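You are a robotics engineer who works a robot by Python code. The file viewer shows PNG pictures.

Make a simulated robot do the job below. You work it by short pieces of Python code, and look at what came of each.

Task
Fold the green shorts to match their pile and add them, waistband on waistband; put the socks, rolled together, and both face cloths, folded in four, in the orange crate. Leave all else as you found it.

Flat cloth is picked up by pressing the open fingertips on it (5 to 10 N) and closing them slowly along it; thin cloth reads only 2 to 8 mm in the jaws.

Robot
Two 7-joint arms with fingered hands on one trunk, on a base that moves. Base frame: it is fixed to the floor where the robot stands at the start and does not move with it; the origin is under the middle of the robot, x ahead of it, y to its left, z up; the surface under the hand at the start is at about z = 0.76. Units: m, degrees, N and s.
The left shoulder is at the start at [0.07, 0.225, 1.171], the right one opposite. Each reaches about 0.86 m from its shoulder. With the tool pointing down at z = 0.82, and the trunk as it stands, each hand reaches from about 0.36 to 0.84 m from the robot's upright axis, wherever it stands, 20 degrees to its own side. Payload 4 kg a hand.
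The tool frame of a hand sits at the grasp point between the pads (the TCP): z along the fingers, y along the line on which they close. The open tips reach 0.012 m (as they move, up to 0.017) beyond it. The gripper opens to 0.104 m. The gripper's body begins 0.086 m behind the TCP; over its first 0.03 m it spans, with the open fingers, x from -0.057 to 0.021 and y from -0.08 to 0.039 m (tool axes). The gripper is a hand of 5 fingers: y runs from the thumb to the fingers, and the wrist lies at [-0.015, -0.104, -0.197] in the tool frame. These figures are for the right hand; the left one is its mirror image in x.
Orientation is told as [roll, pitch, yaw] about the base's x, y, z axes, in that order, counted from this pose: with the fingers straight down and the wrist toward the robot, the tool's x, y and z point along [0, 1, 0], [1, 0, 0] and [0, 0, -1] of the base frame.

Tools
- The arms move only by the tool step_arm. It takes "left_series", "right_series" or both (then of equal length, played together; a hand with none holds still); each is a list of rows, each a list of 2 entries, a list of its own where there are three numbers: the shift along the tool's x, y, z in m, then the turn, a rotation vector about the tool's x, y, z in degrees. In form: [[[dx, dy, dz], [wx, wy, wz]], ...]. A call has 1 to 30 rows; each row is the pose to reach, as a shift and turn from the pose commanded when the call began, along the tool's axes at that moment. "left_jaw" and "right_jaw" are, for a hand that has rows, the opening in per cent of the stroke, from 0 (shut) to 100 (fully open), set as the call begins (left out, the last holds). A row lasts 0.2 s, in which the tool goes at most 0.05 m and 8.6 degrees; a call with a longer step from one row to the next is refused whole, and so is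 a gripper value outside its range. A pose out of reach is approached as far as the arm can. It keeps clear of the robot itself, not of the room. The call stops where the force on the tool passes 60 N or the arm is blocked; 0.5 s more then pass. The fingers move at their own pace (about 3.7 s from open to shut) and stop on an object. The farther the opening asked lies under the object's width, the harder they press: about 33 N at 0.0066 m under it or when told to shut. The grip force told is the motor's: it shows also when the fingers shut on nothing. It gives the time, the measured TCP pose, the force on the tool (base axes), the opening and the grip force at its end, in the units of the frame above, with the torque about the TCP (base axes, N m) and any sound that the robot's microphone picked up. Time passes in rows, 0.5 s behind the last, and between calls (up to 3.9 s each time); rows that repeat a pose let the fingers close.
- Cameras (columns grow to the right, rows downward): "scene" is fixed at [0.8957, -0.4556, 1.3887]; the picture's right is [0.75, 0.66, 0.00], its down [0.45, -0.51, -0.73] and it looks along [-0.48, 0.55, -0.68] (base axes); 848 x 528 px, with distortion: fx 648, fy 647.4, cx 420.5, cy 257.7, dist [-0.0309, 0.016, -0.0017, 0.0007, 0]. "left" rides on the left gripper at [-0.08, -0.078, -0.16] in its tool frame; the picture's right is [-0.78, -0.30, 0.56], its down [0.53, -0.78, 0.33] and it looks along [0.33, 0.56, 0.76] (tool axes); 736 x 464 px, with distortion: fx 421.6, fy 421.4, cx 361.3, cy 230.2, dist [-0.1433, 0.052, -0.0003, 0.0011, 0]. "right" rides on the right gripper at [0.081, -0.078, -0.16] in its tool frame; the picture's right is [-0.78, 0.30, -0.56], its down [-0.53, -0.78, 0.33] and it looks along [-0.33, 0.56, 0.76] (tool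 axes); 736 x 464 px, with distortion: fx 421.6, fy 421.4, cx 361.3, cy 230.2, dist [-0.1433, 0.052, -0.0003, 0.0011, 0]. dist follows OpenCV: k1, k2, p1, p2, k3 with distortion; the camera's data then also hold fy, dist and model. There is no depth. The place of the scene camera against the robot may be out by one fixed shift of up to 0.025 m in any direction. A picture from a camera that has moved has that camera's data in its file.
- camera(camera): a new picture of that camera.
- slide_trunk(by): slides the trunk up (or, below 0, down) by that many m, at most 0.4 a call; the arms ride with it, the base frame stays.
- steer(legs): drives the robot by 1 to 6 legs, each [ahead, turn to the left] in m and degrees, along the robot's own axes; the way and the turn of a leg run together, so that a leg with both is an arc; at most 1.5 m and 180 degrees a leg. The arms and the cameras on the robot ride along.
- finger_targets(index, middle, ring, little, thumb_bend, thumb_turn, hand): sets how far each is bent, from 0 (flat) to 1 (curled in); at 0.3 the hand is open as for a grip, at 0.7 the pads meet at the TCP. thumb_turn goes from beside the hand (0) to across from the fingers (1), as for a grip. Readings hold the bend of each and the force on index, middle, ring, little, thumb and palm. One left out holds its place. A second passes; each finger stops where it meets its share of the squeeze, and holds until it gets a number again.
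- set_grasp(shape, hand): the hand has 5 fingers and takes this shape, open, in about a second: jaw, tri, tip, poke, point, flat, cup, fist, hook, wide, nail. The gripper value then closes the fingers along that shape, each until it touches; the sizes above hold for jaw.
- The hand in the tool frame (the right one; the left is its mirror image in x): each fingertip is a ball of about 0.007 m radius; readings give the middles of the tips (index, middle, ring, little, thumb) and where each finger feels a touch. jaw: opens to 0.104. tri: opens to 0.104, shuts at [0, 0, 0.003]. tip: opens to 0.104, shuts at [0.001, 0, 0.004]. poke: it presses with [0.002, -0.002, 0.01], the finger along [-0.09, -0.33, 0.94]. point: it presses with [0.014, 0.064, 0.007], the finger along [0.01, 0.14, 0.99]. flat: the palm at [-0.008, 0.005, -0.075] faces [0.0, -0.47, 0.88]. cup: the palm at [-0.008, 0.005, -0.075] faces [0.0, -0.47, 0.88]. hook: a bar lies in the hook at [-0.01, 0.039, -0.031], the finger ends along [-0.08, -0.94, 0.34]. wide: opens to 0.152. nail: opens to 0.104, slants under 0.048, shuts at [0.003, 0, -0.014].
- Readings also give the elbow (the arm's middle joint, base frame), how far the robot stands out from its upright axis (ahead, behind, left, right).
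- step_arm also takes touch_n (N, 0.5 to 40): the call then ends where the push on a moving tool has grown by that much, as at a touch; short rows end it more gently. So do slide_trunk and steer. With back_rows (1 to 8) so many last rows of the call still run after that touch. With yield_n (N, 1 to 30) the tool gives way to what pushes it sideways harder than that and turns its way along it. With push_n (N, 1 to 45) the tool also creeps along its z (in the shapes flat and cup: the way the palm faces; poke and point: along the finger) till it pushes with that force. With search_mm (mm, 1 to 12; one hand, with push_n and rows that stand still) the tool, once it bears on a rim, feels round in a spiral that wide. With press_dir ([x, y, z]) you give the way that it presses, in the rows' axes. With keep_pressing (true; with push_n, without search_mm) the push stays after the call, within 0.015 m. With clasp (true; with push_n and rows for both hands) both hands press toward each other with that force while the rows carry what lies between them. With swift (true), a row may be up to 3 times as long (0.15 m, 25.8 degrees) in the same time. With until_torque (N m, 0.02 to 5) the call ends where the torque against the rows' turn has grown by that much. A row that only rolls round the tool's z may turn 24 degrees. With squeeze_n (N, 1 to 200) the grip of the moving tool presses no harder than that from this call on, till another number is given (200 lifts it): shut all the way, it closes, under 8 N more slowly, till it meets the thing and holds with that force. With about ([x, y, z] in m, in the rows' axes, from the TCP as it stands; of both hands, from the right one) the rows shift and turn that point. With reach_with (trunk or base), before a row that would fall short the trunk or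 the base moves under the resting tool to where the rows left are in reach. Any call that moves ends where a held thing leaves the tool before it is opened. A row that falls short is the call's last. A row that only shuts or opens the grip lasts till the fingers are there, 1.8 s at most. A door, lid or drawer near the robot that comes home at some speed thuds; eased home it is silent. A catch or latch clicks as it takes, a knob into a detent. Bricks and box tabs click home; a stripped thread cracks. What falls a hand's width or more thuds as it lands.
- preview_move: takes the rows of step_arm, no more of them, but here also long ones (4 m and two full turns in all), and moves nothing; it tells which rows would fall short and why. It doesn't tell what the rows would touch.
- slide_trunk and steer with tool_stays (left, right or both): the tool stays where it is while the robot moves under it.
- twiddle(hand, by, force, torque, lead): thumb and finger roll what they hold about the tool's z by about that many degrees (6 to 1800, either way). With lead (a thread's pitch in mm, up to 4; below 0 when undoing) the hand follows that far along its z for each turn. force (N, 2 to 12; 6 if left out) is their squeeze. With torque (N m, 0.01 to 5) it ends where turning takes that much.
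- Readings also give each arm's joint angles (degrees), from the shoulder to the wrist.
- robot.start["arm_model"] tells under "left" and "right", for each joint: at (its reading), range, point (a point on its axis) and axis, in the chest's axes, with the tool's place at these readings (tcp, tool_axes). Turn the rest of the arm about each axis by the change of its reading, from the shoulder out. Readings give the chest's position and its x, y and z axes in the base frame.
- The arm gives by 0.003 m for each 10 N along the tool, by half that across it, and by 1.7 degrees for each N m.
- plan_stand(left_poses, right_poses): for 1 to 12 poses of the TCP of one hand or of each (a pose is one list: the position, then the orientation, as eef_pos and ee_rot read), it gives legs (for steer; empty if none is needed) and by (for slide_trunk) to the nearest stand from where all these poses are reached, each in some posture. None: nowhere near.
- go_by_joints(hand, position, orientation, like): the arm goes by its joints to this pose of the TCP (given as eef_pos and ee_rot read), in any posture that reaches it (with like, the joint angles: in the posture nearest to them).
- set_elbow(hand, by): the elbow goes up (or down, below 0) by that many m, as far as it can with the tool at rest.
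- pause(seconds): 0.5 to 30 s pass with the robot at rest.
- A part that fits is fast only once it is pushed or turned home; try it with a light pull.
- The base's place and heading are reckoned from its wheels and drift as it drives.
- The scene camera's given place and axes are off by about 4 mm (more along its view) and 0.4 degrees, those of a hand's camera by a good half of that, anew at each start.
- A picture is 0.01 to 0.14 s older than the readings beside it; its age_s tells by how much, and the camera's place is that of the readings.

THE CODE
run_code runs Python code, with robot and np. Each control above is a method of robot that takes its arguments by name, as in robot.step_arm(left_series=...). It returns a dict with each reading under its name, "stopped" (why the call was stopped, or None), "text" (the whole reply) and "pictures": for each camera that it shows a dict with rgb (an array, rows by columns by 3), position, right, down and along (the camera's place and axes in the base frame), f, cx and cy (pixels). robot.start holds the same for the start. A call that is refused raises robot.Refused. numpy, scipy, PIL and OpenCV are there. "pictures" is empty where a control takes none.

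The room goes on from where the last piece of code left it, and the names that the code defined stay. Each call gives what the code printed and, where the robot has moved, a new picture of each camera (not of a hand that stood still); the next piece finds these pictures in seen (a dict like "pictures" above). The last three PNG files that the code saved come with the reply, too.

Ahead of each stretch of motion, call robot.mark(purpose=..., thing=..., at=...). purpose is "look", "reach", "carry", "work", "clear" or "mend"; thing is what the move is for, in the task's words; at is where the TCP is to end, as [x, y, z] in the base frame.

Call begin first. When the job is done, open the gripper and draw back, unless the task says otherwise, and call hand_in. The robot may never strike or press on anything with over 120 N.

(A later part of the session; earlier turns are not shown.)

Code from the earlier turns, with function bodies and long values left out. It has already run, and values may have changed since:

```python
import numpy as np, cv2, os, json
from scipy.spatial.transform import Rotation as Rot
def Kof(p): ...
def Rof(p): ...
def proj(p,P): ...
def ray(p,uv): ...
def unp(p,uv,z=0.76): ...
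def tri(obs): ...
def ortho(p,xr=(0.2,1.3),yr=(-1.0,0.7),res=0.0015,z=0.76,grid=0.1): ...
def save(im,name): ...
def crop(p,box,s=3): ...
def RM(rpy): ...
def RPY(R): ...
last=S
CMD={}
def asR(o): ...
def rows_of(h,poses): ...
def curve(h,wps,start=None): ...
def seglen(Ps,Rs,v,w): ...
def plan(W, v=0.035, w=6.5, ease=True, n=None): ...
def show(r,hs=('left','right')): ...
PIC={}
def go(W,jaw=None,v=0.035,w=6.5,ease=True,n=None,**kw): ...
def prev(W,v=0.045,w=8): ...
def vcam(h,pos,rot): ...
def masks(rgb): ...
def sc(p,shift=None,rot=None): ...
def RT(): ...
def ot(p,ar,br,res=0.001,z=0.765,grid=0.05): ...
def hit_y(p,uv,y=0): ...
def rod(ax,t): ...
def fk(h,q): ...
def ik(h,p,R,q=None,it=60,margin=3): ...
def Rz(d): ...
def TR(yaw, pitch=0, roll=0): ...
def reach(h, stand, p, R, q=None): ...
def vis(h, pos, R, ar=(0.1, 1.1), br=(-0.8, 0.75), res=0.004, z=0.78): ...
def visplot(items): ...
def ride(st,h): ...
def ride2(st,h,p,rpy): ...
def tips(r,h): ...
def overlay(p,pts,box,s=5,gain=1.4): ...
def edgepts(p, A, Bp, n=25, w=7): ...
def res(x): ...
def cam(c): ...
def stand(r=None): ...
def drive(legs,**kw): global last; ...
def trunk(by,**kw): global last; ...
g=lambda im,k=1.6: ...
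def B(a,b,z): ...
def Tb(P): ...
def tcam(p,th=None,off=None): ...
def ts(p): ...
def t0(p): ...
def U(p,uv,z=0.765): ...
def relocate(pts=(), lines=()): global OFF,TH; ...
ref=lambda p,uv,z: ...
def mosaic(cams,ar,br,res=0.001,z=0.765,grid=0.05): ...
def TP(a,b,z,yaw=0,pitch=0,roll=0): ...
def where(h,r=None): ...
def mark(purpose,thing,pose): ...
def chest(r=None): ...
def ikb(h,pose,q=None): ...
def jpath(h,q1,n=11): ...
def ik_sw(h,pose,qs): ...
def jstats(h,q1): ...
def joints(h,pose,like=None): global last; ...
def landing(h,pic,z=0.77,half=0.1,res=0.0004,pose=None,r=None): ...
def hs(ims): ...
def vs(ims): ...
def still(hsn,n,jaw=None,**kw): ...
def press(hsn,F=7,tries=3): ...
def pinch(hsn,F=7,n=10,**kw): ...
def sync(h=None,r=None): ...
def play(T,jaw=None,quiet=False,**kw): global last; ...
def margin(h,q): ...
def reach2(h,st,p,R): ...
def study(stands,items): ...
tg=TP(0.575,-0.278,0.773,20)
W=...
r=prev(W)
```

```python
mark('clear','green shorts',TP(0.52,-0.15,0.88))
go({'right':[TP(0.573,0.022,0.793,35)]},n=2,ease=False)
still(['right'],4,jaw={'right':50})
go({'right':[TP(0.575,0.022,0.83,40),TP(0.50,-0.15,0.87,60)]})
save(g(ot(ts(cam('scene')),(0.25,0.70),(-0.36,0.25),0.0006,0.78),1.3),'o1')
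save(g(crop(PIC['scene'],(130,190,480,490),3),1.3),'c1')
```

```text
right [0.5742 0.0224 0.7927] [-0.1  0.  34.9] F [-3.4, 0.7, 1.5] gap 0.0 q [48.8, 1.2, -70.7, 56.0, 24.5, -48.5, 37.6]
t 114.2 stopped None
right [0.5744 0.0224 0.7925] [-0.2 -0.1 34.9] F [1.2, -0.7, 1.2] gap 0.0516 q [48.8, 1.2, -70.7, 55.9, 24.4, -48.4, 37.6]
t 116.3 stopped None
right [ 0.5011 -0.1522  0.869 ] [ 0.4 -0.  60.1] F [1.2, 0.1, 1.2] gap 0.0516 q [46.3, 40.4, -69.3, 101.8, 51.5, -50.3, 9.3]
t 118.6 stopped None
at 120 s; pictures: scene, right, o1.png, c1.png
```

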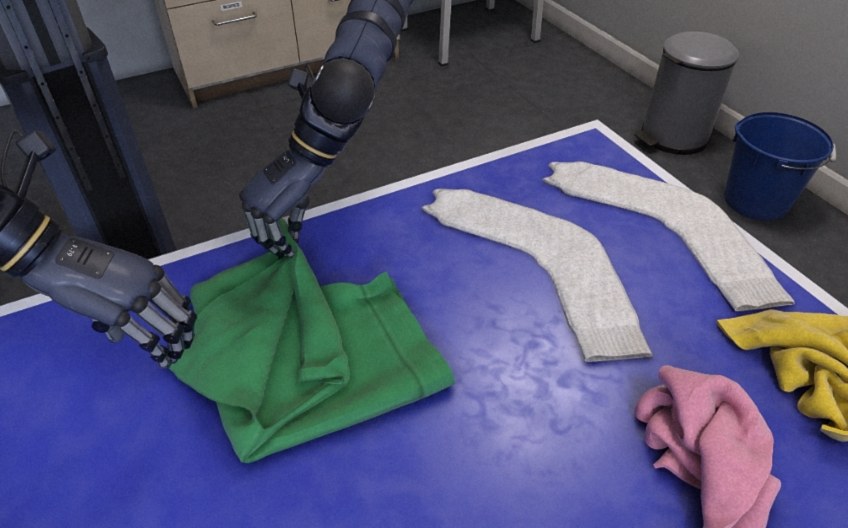

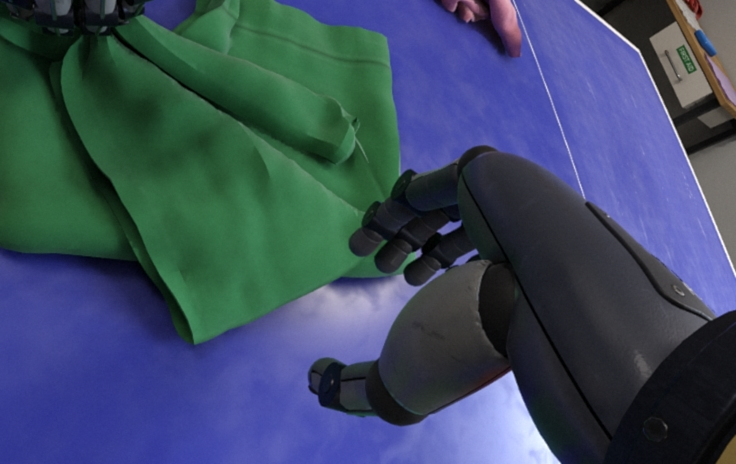

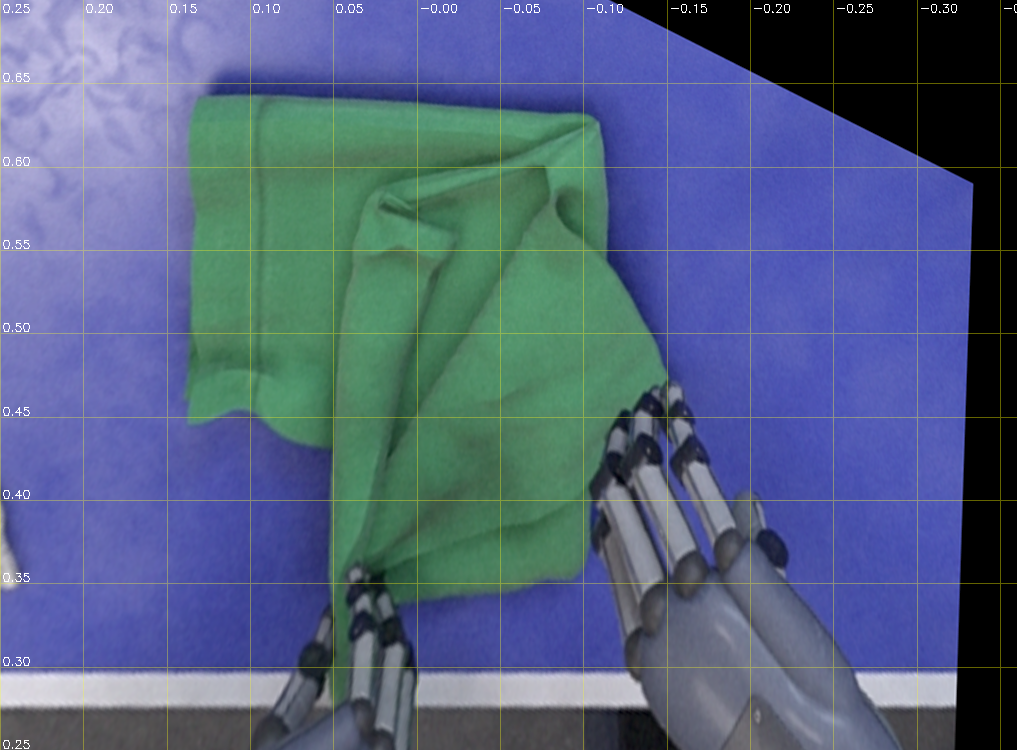

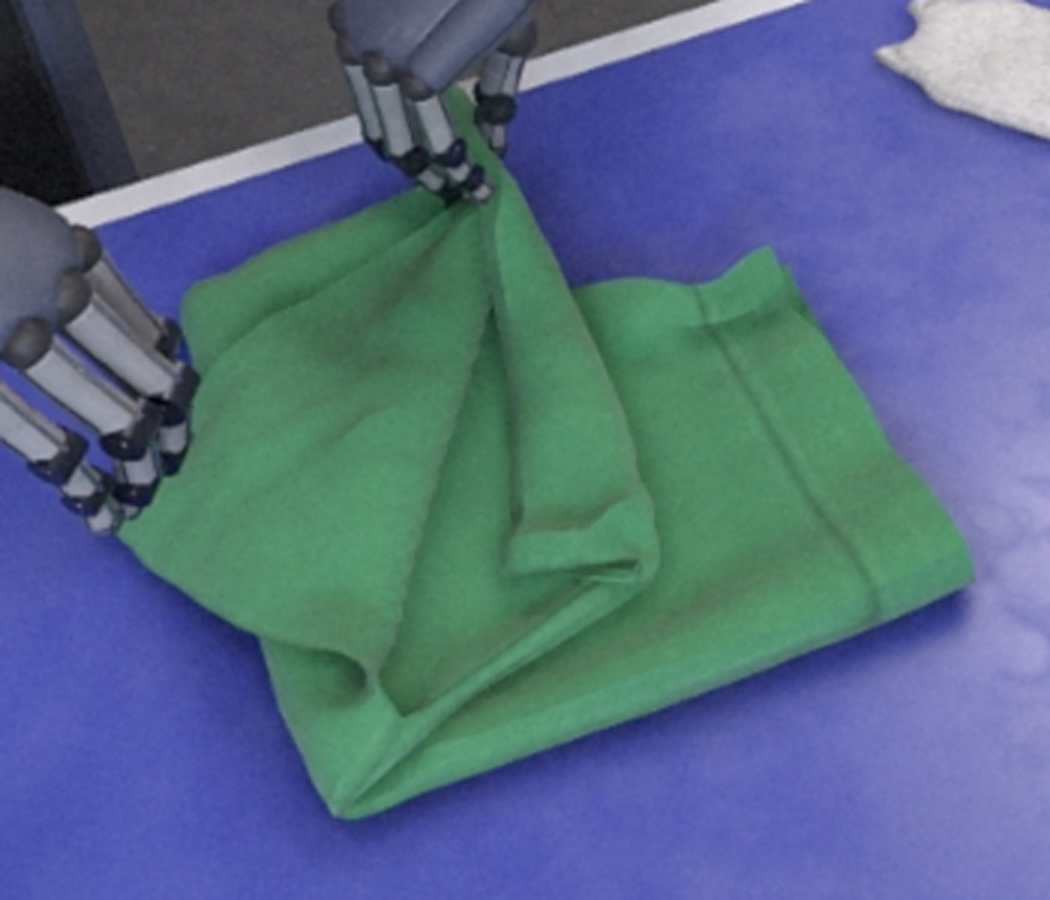

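```python
P11=dict(seen); s11=ts(P11['scene']); r11=tcam(P11['right'])
save(hs([g(crop(P11['right'],(130,20,420,360),3),1.3)]),'c1')
print(tri([(s11,(299,380)),(r11,(340,163))]),tri([(s11,(454,383)),(r11,(387,37))]),tri([(ts(PIC['scene']),(161,359)),(r11,(194,345))]))
save(g(ot(r11,(0.3,0.70),(-0.25,0.2),0.0005,0.78),1.3),'o1')
```

```text
(array([ 0.562 , -0.0226,  0.7851]), [0.0003, 0.0003]) (array([0.6405, 0.1344, 0.7856]), [0.0063, 0.0063]) (array([ 0.4513, -0.1555,  0.7742]), [0.0009, 0.0009])
at 120 s; pictures: c1.png, o1.png
```

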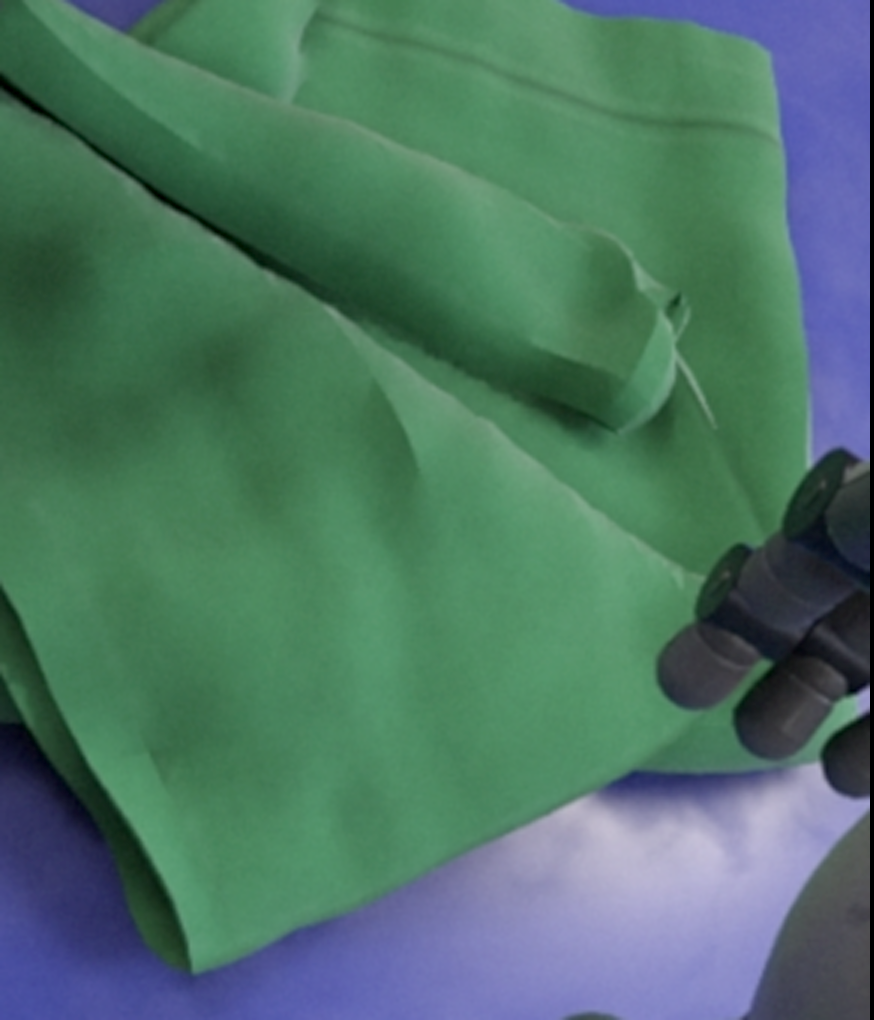

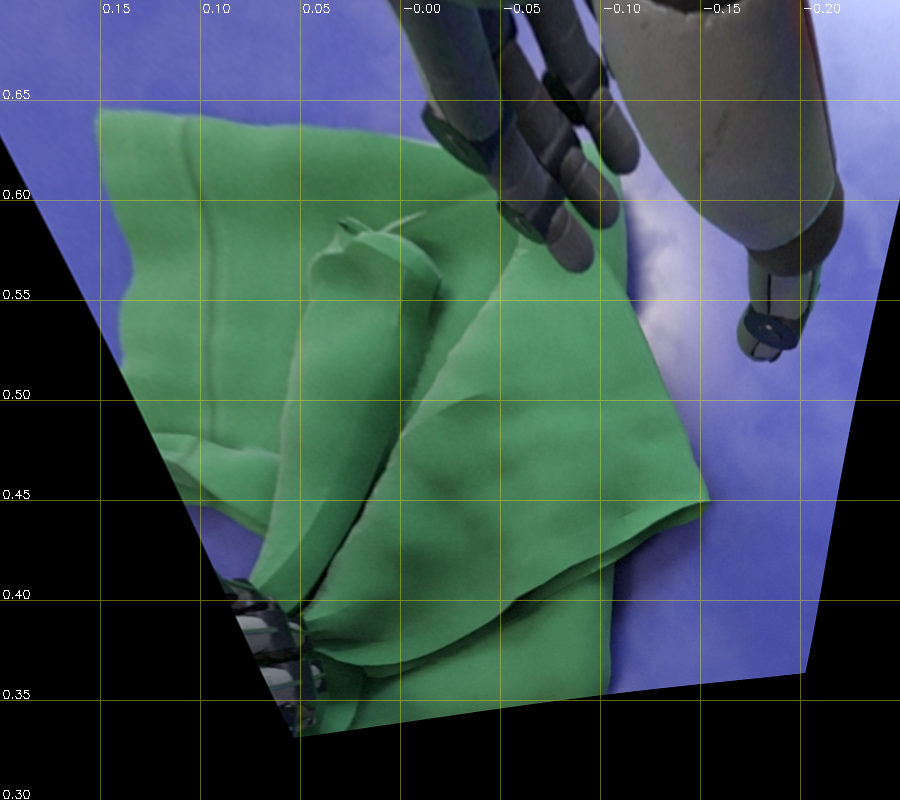

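```python
W1={'right':[TP(0.548,-0.03,0.845,68,20),TP(0.556,-0.005,0.803,70,25)]}
W2={'right':[TP(0.583,0.128,0.800,70,25),TP(0.58,0.12,0.85,70,20)]}
W3={'right':[TP(0.50,-0.06,0.86,66,8),TP(0.459,-0.139,0.815,65,4)]}
mark('mend','green shorts',W2['right'][0])
r=prev({'right':W1['right']+W2['right']+W3['right']})
if 'fall short' not in r['text']:
    go(W1); go({'right':W2['right'][:1]},v=0.016,ease=False)
    mark('reach','green shorts',W3['right'][-1])
    go({'right':W2['right'][1:]+W3['right']},jaw={'right':40})
    save(hs([g(ot(ts(cam('scene')),(0.28,0.68),(-0.22,0.2),0.0007,0.78),1.3),landing('right',cam('right'),0.774)]),'o1')
```

```text
every row is in reach
right fingertips at the last pose, as now bent (base frame): [[0.398, -0.27, 0.814], [0.409, -0.283, 0.814], [0.42, -0.294, 0.818], [0.433, -0.304, 0.83], [0.354, -0.321, 0.81]]
right [ 0.5566 -0.0051  0.8038] [ -0.1 -25.1  70. ] F [1.2, -0.9, 1.0] gap 0.0516 q [43.4, 18.3, -71.4, 64.5, 96.2, -16.6, -52.3]
t 122.9 stopped None
right [0.5824 0.1276 0.8002] [ -0.2 -25.1  70. ] F [0.3, -2.0, -1.0] gap 0.0518 q [53.6, -16.0, -70.5, 12.4, 136.0, -23.9, -96.3]
t 126.2 stopped None
right [ 0.4594 -0.1388  0.8153] [ 0.3 -3.9 65.1] F [-1.1, -1.4, 0.9] gap 0.0402 q [91.8, 22.9, -146.7, 101.6, 161.8, 19.6, -60.8]
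t 129.5 stopped None
at 130 s; pictures: scene, right, o1.png
```

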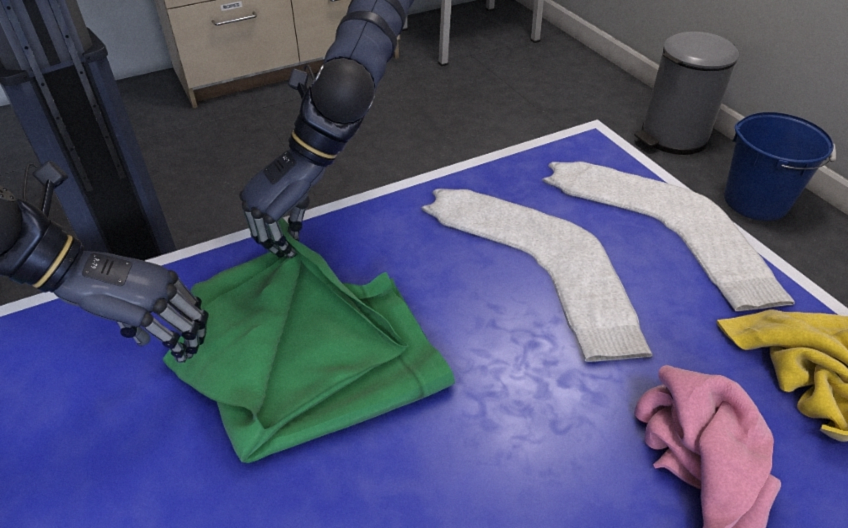

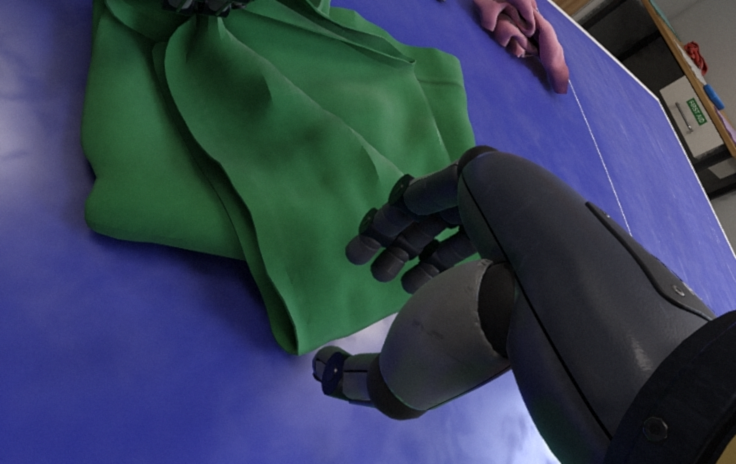

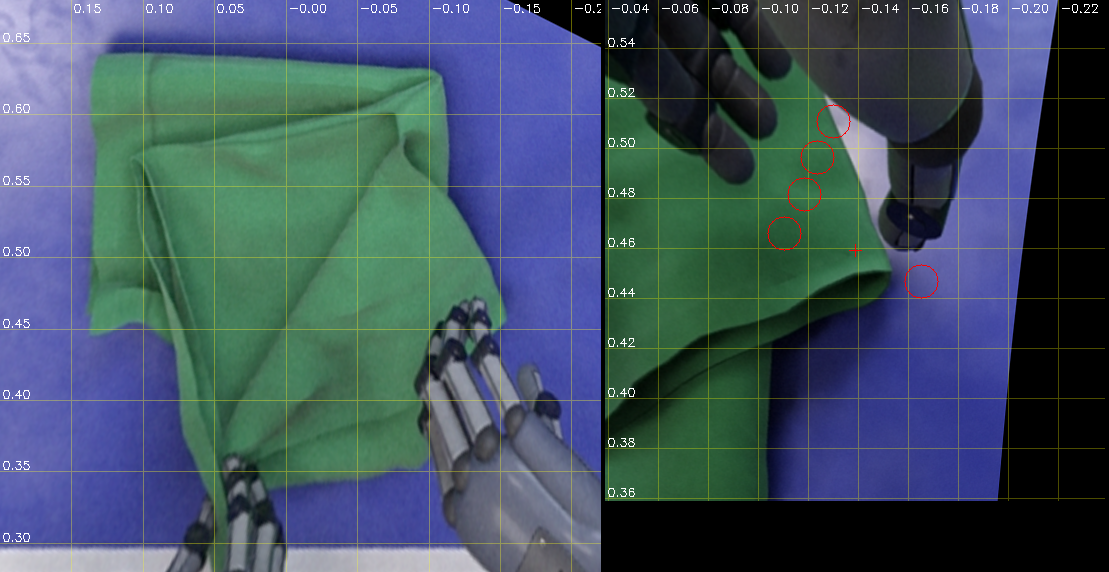

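```python
print(Tb(last['right_elbow']))
def nullwalk(h,sign,n=40,step=0.06):
    c,Z=chest(); q=np.radians(last[h+'_joint angles']); p,R,_,_=fk(h,q); pv=None
    for k in range(n):
        t,Rr,ps,ax=fk(h,q); J=np.vstack([np.cross(ax,t-ps).T,0.2*ax.T]); v=np.linalg.svd(J)[2][-1]
        if pv is None:
            dz=(fk(h,q+1e-3*v)[2][3]-ps[3])[2]; v=v*np.sign(dz)*sign
        elif v@pv<0: v=-v
        pv=v; e=np.r_[p-t,0.2*Rot.from_matrix(R@Rr.T).as_rotvec()]; q=q+step*v+np.linalg.pinv(J)@e
        if k%4==3: print(np.degrees(q).round(0),Tb(Z@fk(h,q)[2][3]+c).round(3))
nullwalk('right',-1,60)
q,e=ik_sw('right',CMD['right'],[45,40,-68,100,55,-48,0]); print(q,e); jpath('right',q,9)
```

```text
[ 0.4241 -0.4283  1.261 ]
[  90.   26. -143.  102.  169.   19.  -71.] [ 0.421 -0.443  1.251]
[  87.   28. -139.  102.  176.   18.  -82.] [ 0.417 -0.456  1.24 ]
[  85.   30. -135.  102.  184.   18.  -92.] [ 0.412 -0.468  1.229]
[  82.   32. -131.  102.  191.   19. -102.] [ 0.407 -0.479  1.217]
[  79.   35. -127.  102.  198.   20. -113.] [ 0.4   -0.49   1.205]
[  76.   37. -121.  102.  205.   21. -123.] [ 0.393 -0.5    1.19 ]
[  72.   38. -115.  102.  211.   23. -132.] [ 0.384 -0.51   1.174]
[  67.   40. -109.  102.  216.   25. -142.] [ 0.372 -0.519  1.157]
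[  61.   41. -101.  102.  220.   28. -150.] [ 0.359 -0.526  1.137]
[  54.   42.  -93.  102.  222.   32. -158.] [ 0.344 -0.532  1.116]
[  48.   41.  -84.  102.  224.   35. -165.] [ 0.328 -0.534  1.095]
[  41.   40.  -75.  102.  225.   39. -171.] [ 0.31  -0.534  1.072]
[  34.   39.  -65.  102.  225.   43. -177.] [ 0.29  -0.529  1.05 ]
[  28.   36.  -56.  102.  225.   48. -184.] [ 0.269 -0.521  1.028]
[  22.   32.  -48.  102.  224.   52. -190.] [ 0.246 -0.508  1.006]
[ 37.076   39.4293 -69.4339 101.5524  45.4285 -41.487    5.1352] 1.1995511645158184e-16
[ 0.459 -0.139  0.815] [ 0. -4. 65.] [ 0.424 -0.428  1.261]
[ 0.405 -0.084  0.827] [ 10. -10.  72.] [ 0.419 -0.438  1.227]
[ 0.365 -0.05   0.843] [ 16. -15.  77.] [ 0.411 -0.449  1.194]
[ 0.341 -0.033  0.856] [ 18. -18.  81.] [ 0.399 -0.46   1.164]
[ 0.335 -0.029  0.861] [ 18. -19.  84.] [ 0.384 -0.473  1.136]
[ 0.346 -0.036  0.857] [ 16. -17.  84.] [ 0.366 -0.487  1.112]
[ 0.373 -0.054  0.846] [ 12. -14.  81.] [ 0.345 -0.501  1.091]
[ 0.413 -0.088  0.831] [ 7. -9. 75.] [ 0.323 -0.516  1.073]
[ 0.459 -0.139  0.815] [ 0. -4. 65.] [ 0.299 -0.531  1.06 ]
at 130 s; pictures: none, as the robot has not moved
```

```python
Wp={'right':[TP(0.461,-0.137,0.7745,65,3)]}
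Wf={'right':[TP(0.472,-0.115,0.83,65,3),TP(0.515,-0.04,0.885,62,0),TP(0.555,0.025,0.85,60,-5),TP(0.570,0.058,0.803,60,-10)]}
r=prev({'right':Wp['right']+Wf['right']})
print({k:v for k,v in r.items() if k not in('text','pictures')})
```

```text
right hand would fall short: row 3, 4, 5, 6, 7, 8 (row 3: joint 3, 5 at its end (1 is at the shoulder); short by 0.034 m and 2.0 degrees; another posture of the arm reaches the last pose; with reach_with the robot looks for a place from which the rows are in reach)
right fingertips at the last pose, as now bent (base frame): [[0.57, -0.132, 0.795], [0.58, -0.146, 0.795], [0.592, -0.157, 0.798], [0.604, -0.167, 0.81], [0.53, -0.172, 0.805]]
{'stopped': None, 'right hand would fall short': 'row 3, 4, 5, 6, 7, 8 (row 3: joint 3, 5 at its end (1 is at the shoulder); short by 0.034 m and 2.0 degrees; another posture of the arm reaches the last pose; with reach_with the robot looks for a place from which the rows are in reach)', 'right fingertips at the last pose, as now bent (base frame)': [[0.57, -0.132, 0.795], [0.58, -0.146, 0.795], [0.592, -0.157, 0.798], [0.604, -0.167, 0.81], [0.53, -0.172, 0.805]]}
at 130 s; pictures: scene
```

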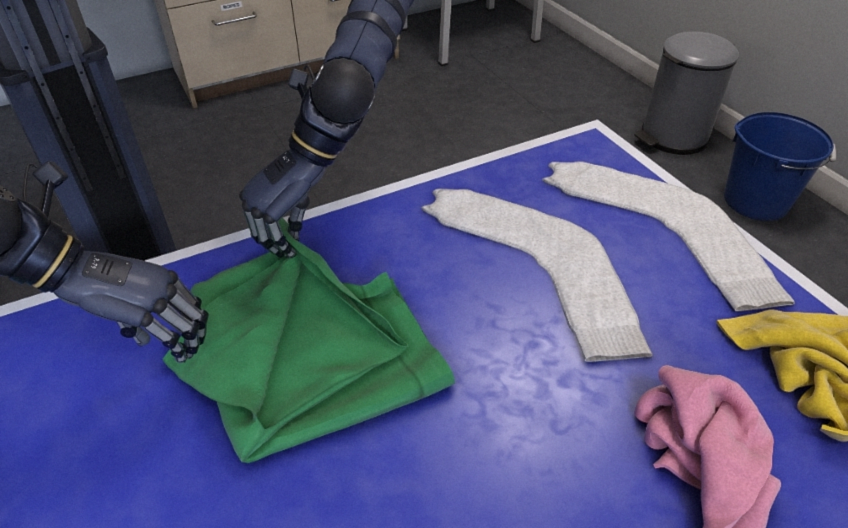

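```python
for tg in (TP(0.52,-0.22,0.84,65,4),TP(0.52,-0.28,0.86,65,4),TP(0.50,-0.22,0.84,50,15)):
    for qs in ([45,40,-68,100,55,-48,0],[65,45,-100,100,70,-25,-5]):
        q,e=ik_sw('right',tg,qs); print(q.round(0),e); jpath('right',q,7)
```

```text
[ 42.  49. -68.  97.  68. -38. -14.] 2.2381220710012796e-16
[ 0.459 -0.139  0.815] [ 0. -4. 65.] [ 0.424 -0.428  1.261]
[ 0.415 -0.08   0.836] [ 10. -12.  71.] [ 0.416 -0.45   1.221]
[ 0.397 -0.053  0.859] [ 15. -17.  75.] [ 0.401 -0.473  1.184]
[ 0.403 -0.054  0.872] [ 15. -20.  77.] [ 0.382 -0.498  1.154]
[ 0.43  -0.081  0.87 ] [ 12. -18.  77.] [ 0.357 -0.523  1.129]
[ 0.472 -0.136  0.856] [  7. -12.  73.] [ 0.33  -0.548  1.112]
[ 0.52 -0.22  0.84] [ 0. -4. 65.] [ 0.301 -0.574  1.102]
[ 65.  51. -99.  97.  72. -23.  -4.] 2.7416970790250354e-16
[ 0.459 -0.139  0.815] [ 0. -4. 65.] [ 0.424 -0.428  1.261]
[ 0.44  -0.109  0.83 ] [ 7. -9. 68.] [ 0.417 -0.453  1.239]
[ 0.432 -0.099  0.844] [ 11. -13.  71.] [ 0.408 -0.477  1.219]
[ 0.437 -0.106  0.851] [ 12. -14.  72.] [ 0.395 -0.501  1.202]
[ 0.454 -0.128  0.851] [ 10. -12.  73.] [ 0.38  -0.525  1.188]
[ 0.482 -0.166  0.845] [ 6. -9. 70.] [ 0.362 -0.549  1.177]
[ 0.52 -0.22  0.84] [ 0. -4. 65.] [ 0.343 -0.572  1.17 ]
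[ 42.  58. -66. 100.  79. -37. -24.] 1.42675456773435e-16
[ 0.459 -0.139  0.815] [ 0. -4. 65.] [ 0.424 -0.428  1.261]
[ 0.42  -0.088  0.837] [ 11. -12.  69.] [ 0.414 -0.459  1.221]
[ 0.408 -0.069  0.862] [ 16. -17.  72.] [ 0.396 -0.49   1.187]
[ 0.419 -0.08   0.877] [ 16. -20.  73.] [ 0.372 -0.522  1.159]
[ 0.445 -0.12   0.878] [ 13. -19.  73.] [ 0.343 -0.554  1.141]
[ 0.482 -0.186  0.869] [  7. -13.  71.] [ 0.312 -0.584  1.132]
[ 0.52 -0.28  0.86] [ 0. -4. 65.] [ 0.28  -0.612  1.133]
[  68.   60. -101.  100.   87.  -23.  -20.] 4.945950940409113e-16
[ 0.459 -0.139  0.815] [ 0. -4. 65.] [ 0.424 -0.428  1.261]
[ 0.447 -0.121  0.831] [ 7. -9. 67.] [ 0.415 -0.461  1.242]
[ 0.446 -0.121  0.846] [ 10. -12.  69.] [ 0.403 -0.493  1.226]
[ 0.454 -0.137  0.856] [ 11. -13.  70.] [ 0.386 -0.525  1.212]
[ 0.47  -0.169  0.861] [  9. -12.  70.] [ 0.366 -0.555  1.203]
[ 0.493 -0.216  0.861] [ 5. -9. 69.] [ 0.342 -0.583  1.198]
[ 0.52 -0.28  0.86] [ 0. -4. 65.] [ 0.316 -0.61   1.197]
[ 25.  52. -58. 107.  33. -28.  20.] 2.003083333052597e-16
[ 0.459 -0.139  0.815] [ 0. -4. 65.] [ 0.424 -0.428  1.261]
[ 0.391 -0.069  0.836] [ 14. -14.  70.] [ 0.413 -0.453  1.207]
[ 0.358 -0.038  0.864] [ 21. -21.  72.] [ 0.391 -0.48   1.16 ]
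[ 0.359 -0.039  0.878] [ 22. -24.  71.] [ 0.361 -0.509  1.122]
[ 0.389 -0.068  0.872] [ 19. -24.  68.] [ 0.325 -0.539  1.095]
[ 0.44  -0.127  0.854] [ 11. -19.  61.] [ 0.286 -0.568  1.08 ]
[ 0.5  -0.22  0.84] [  0. -15.  50.] [ 0.247 -0.597  1.077]
[ 38.  55. -75. 107.  24. -24.  37.] 4.273062446409552e-16
[ 0.459 -0.139  0.815] [ 0. -4. 65.] [ 0.424 -0.428  1.261]
[ 0.403 -0.085  0.833] [ 13. -12.  69.] [ 0.414 -0.457  1.217]
[ 0.373 -0.064  0.853] [ 20. -18.  70.] [ 0.395 -0.486  1.179]
[ 0.371 -0.07   0.86 ] [ 21. -20.  70.] [ 0.371 -0.516  1.148]
[ 0.394 -0.097  0.854] [ 18. -19.  67.] [ 0.341 -0.546  1.126]
[ 0.44  -0.146  0.843] [ 10. -16.  60.] [ 0.308 -0.575  1.114]
[ 0.5  -0.22  0.84] [  0. -15.  50.] [ 0.275 -0.602  1.111]
at 130 s; pictures: none, as the robot has not moved
```

```python
tg=TP(0.505,-0.22,0.85,65,4); q,e=ik_sw('right',tg,[65,45,-100,100,70,-25,-5]); print(q); 
mark('reach','green shorts',Wp['right'][0])
joints('right',tg,q)
Wa={'right':[TP(0.464,-0.143,0.812,65,3)]+Wp['right']}
r=prev({'right':Wa['right']+Wf['right']})
if 'fall short' not in r['text']:
    go(Wa)
    if press(['right'],7):
        pinch(['right'],7,n=7)
        Q=cam('right')
        mark('work','green shorts',Wf['right'][-1])
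        go({'right':Wf['right'][:1]},n=4)
        save(hs([g(crop(Q,(200,200,450,460),3)),g(crop(cam('right'),(200,200,450,460),3))]),'c2')
```

```text
[ 64.5754  52.7417 -98.2797 101.2547  66.7635 -24.8942   1.301 ]
right pos [ 0.3914 -0.3902  0.8495] rot [0.1, -4.2, 44.0] F [1.2, -0.7, 0.8] gap 0.0402 gf 0.0 ff [0.2, 0.0, 0.0, 0.1, 0.0, 0.0]
t 132.9 stopped None
[62.6, 52.8, -96.0, 100.9, 67.6, -25.4, -0.7]
every row is in reach
right fingertips at the last pose, as now bent (base frame): [[0.57, -0.133, 0.793], [0.581, -0.146, 0.794], [0.592, -0.157, 0.797], [0.604, -0.168, 0.809], [0.53, -0.172, 0.805]]
right [ 0.461  -0.1356  0.776 ] [-0.1 -3.  64.8] F [2.1, -1.3, 4.6] gap 0.04 q [49.1, 38.0, -90.4, 94.6, 40.8, -29.7, 19.2]
t 134.6 stopped None
press [5.8] [0.7743]
right [ 0.4617 -0.1352  0.773 ] [-0.2 -3.  64.8] F [1.3, -2.6, 7.5] gap 0.0 q [48.9, 37.6, -90.3, 93.9, 40.8, -29.4, 18.9]
t 139.5 stopped None
right (array([ 0.4617, -0.1352,  0.773 ]), array([-0.2, -3. , 64.8])) [[0.0075, 0.0032, 0.0039], [-0.0109, 0.0022, 0.0038], [-0.0278, 0.0001, 0.0005], [-0.0429, 0.0016, -0.0112], [-0.0003, -0.0044, 0.0028]]
right [ 0.4715 -0.1163  0.831 ] [-0.1 -2.8 64.9] F [0.9, -1.5, 0.1] gap 0.0 q [54.4, 37.7, -88.4, 99.7, 45.4, -37.0, 19.5]
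t 141.8 stopped None
at 142 s; pictures: scene, right, c2.png
```

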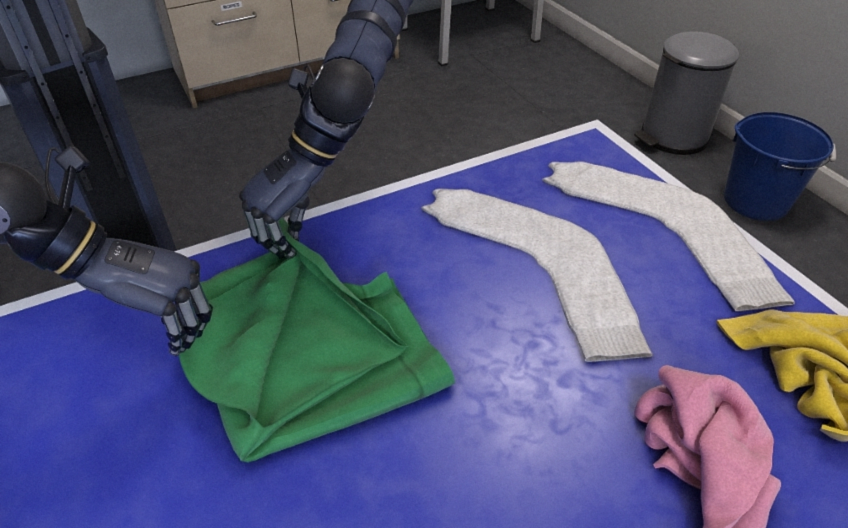

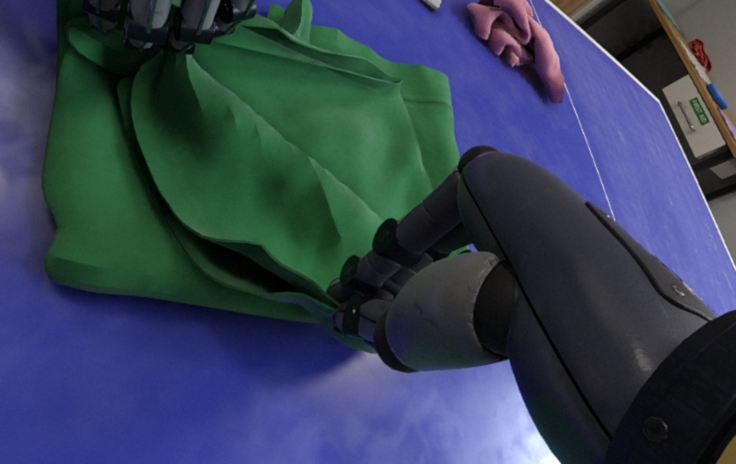

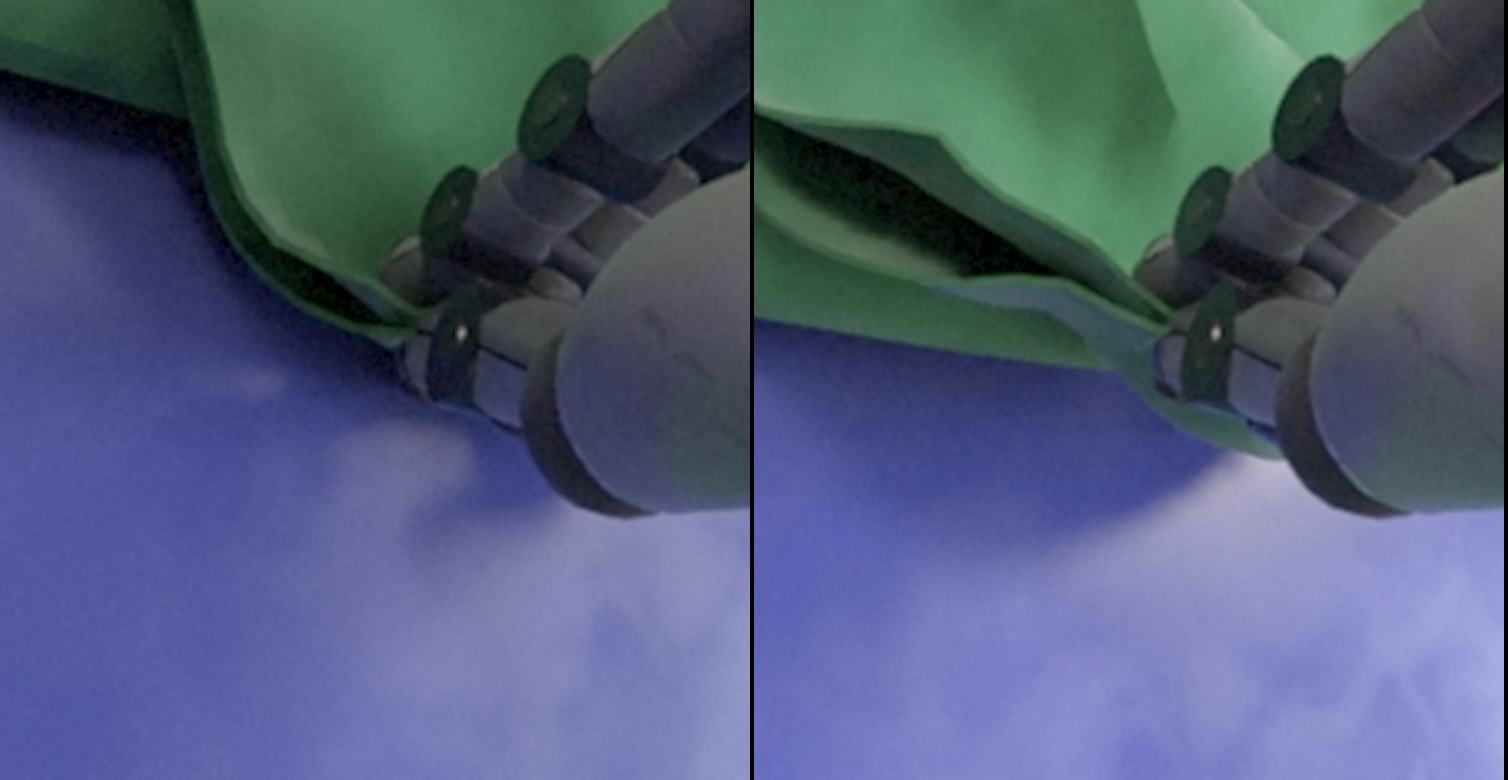

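```python
W={'right':[TP(0.513,-0.045,0.885,60,0),TP(0.555,0.02,0.855,55,-5),TP(0.574,0.056,0.805,52,-8)]}
r=prev(W)
if 'fall short' not in r['text']:
    go(W,v=0.026)
    save(g(ot(ts(cam('scene')),(0.28,0.68),(-0.22,0.2),0.0005,0.785),1.3),'o1')
```

```text
every row is in reach
right fingertips at the last pose, as now bent (base frame): [[0.554, -0.15, 0.8], [0.562, -0.165, 0.8], [0.569, -0.181, 0.803], [0.58, -0.192, 0.816], [0.551, -0.16, 0.802]]
right [0.5733 0.0564 0.8044] [ 0.4  8.  52.4] F [0.6, 0.1, 1.7] gap 0.0 q [61.1, -8.7, -83.8, 34.4, 62.2, -43.6, 5.7]
t 144.6 stopped None
at 146 s; pictures: scene, right, o1.png
```

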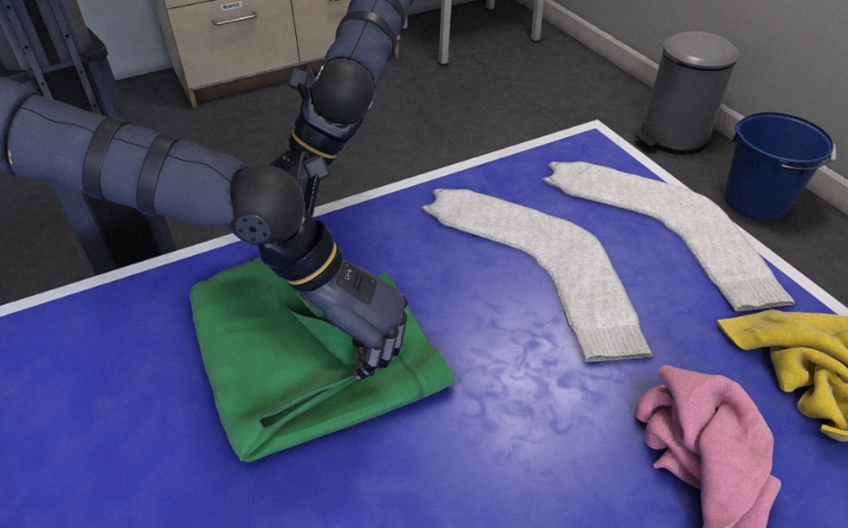

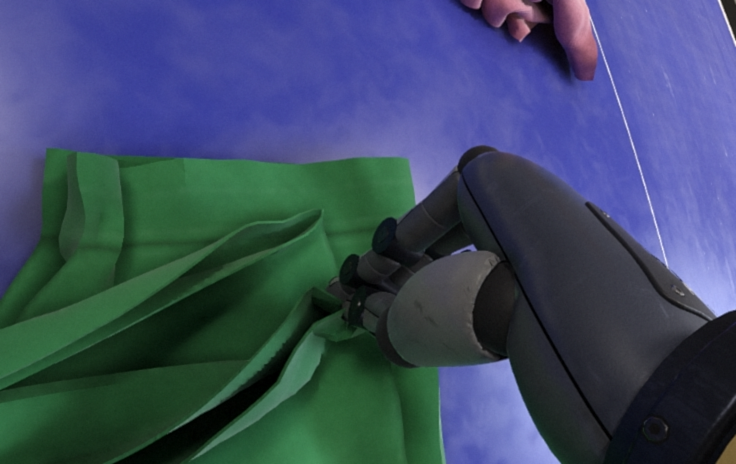

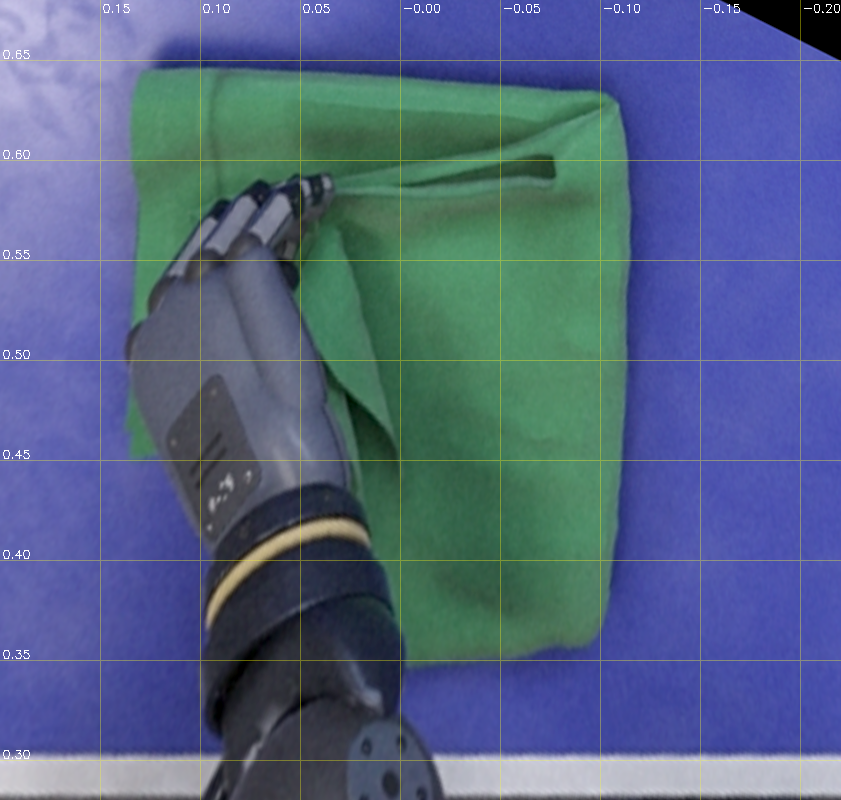

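```python
W={'left':[TP(0.356,0.034,0.790,-87)],'right':[TP(0.580,0.064,0.800,50,-5)]}
r=prev(W)
if 'fall short' not in r['text']:
    go(W,n=2,ease=False)
    mark('clear','green shorts',TP(0.58,-0.14,0.87))
    still(['left','right'],4,jaw={'left':45,'right':40})
    go({'left':[TP(0.358,0.075,0.785,-87,-5),TP(0.36,0.12,0.786,-87,-5),TP(0.38,0.13,0.84,-85)],'right':[TP(0.578,0.066,0.835,50,-5),TP(0.57,-0.02,0.87,65,0),TP(0.57,-0.17,0.87,88,0)]},v=0.03)
    save(g(ot(ts(cam('scene')),(0.28,0.68),(-0.22,0.2),0.0005,0.785),1.3),'o1')
    save(g(crop(PIC['scene'],(150,220,480,490),3),1.3),'c1')
```

```text
every row is in reach
left fingertips at the last pose, as now bent (base frame): [[0.337, -0.097, 0.786], [0.353, -0.102, 0.784], [0.369, -0.107, 0.788], [0.383, -0.113, 0.8], [0.349, -0.084, 0.787]]
right fingertips at the last pose, as now bent (base frame): [[0.563, -0.145, 0.795], [0.57, -0.161, 0.796], [0.578, -0.177, 0.799], [0.587, -0.188, 0.812], [0.565, -0.153, 0.799]]
left [0.3546 0.0343 0.7889] [ -0.2   0.2 -87. ] F [-0.6, 0.1, 3.4] gap 0.0 q [40.3, 44.9, -73.9, 96.0, 87.1, -52.0, -62.7]
right [0.5805 0.0637 0.7999] [ 0.   5.2 49.7] F [0.3, 1.7, -0.2] gap 0.0 q [60.4, -9.8, -84.2, 32.6, 59.3, -39.9, 9.5]
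t 147.1 stopped None
left [0.3546 0.0344 0.7882] [ -0.2   0.3 -87. ] F [-0.4, 0.1, 1.2] gap 0.0473 q [40.2, 44.9, -73.9, 95.9, 87.1, -51.9, -62.7]
right [0.5806 0.0641 0.7999] [ 0.   5.2 49.7] F [0.5, 1.9, -0.2] gap 0.0424 q [60.4, -9.8, -84.2, 32.6, 59.2, -39.9, 9.6]
t 149.2 stopped None
left [0.3802 0.1301 0.8401] [ -0.2   0.1 -84.9] F [-1.1, 0.8, 0.0] gap 0.047 q [43.4, 53.6, -66.7, 92.7, 99.2, -60.6, -73.0]
right [ 0.5697 -0.1698  0.8695] [-0.4  0.2 88. ] F [1.4, 0.7, 1.3] gap 0.0424 q [60.2, 35.3, -77.3, 75.3, 95.4, -51.5, -49.7]
t 152.1 stopped None
at 152 s; pictures: scene, right, left, o1.png, c1.png
```

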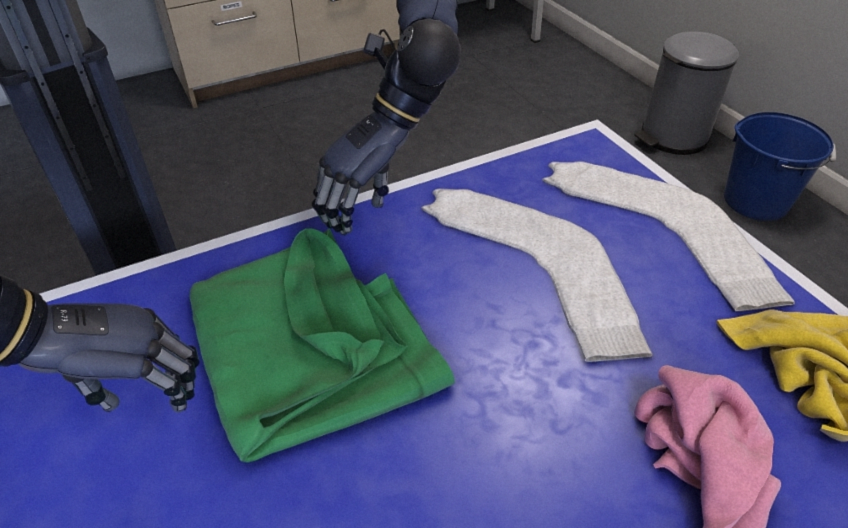

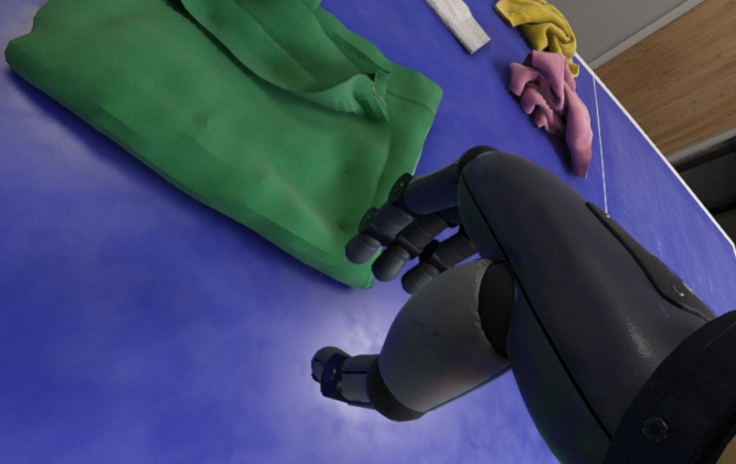

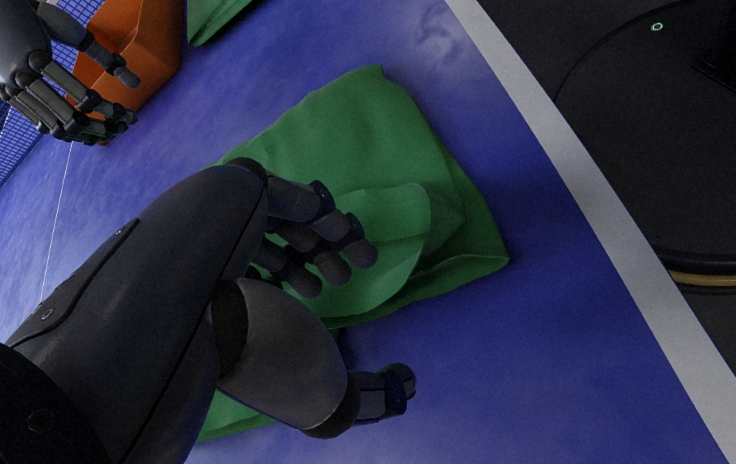

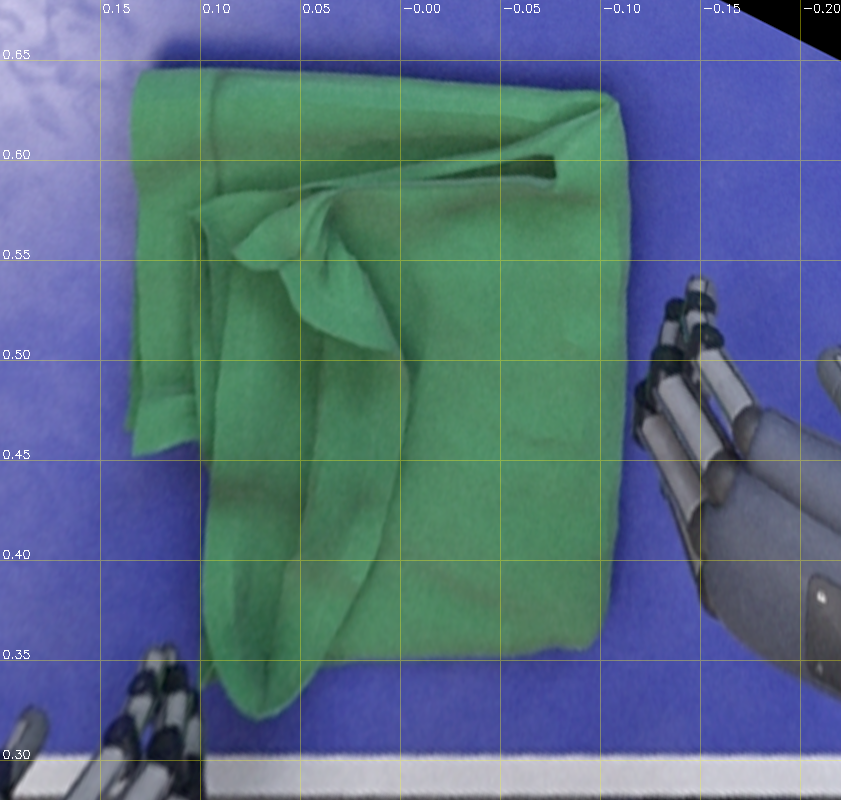

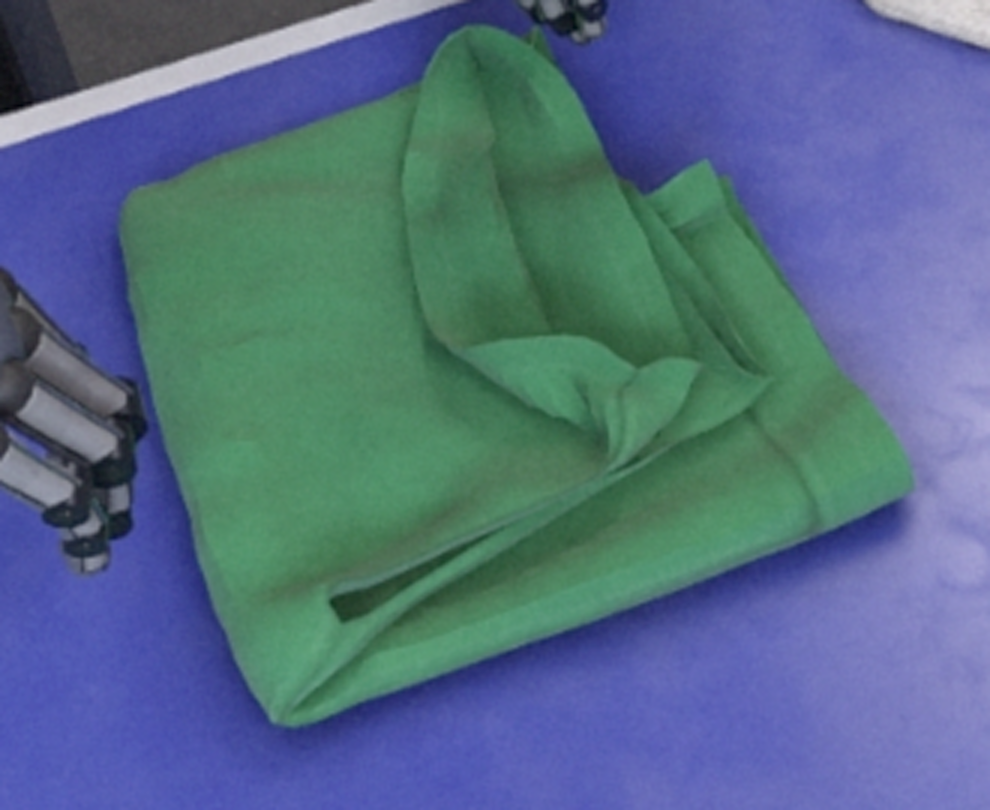

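```python
def turned(pose,deg):
    x,y,_=last['robot x, y, heading']; c=np.array([x,y,0]); Z=Rz(-deg); return (Z@(pose[0]-c)+c,Z@asR(pose[1]))
Wa={'left':[TP(0.385,0.05,0.87,-20,0),TP(0.385,-0.06,0.86,50,2),TP(0.382,-0.088,0.825,70,4)],'right':[TP(0.57,-0.15,0.865,92,1),TP(0.568,-0.11,0.85,97,3),TP(0.567,-0.090,0.825,100,4)]}
Wd={'left':[TP(0.382,-0.088,0.775,70,4)],'right':[TP(0.567,-0.090,0.775,100,4)]}
def pair(a,b,z,rot,pitch=0,sep=0.185):
    u=np.array([np.cos(np.radians(rot)),np.sin(np.radians(rot))])*sep/2
    return {'left':TP(a-u[0],b-u[1],z,70+rot,pitch),'right':TP(a+u[0],b+u[1],z,100+rot,pitch)}
def cat(*Ws):
    o={}
    for w in Ws:
        for h in w: o.setdefault(h,[]).extend(w[h] if isinstance(w[h],list) else [w[h]])
    return o
Wl=cat(pair(0.475,-0.07,0.86,0),pair(0.475,-0.04,0.98,-5),pair(0.475,-0.06,1.07,-25))
Wp=cat(pair(0.33,-0.50,1.075,-90),pair(0.33,-0.50,1.04,-90),pair(0.50,-0.50,0.95,-90),pair(0.58,-0.50,0.83,-90))
Wp2={h:[turned(p,-33) for p in Wp[h]] for h in Wp}
r=prev(cat(Wa,Wd,Wl,Wp2))
```

```text
every row is in reach
left fingertips at the last pose, as now bent (base frame): [[0.589, -0.277, 0.827], [0.59, -0.261, 0.827], [0.594, -0.244, 0.83], [0.598, -0.23, 0.843], [0.527, -0.262, 0.828]]
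right fingertips at the last pose, as now bent (base frame): [[0.622, -0.431, 0.826], [0.628, -0.447, 0.826], [0.635, -0.463, 0.83], [0.643, -0.476, 0.842], [0.571, -0.458, 0.827]]
at 152 s; pictures: scene
```

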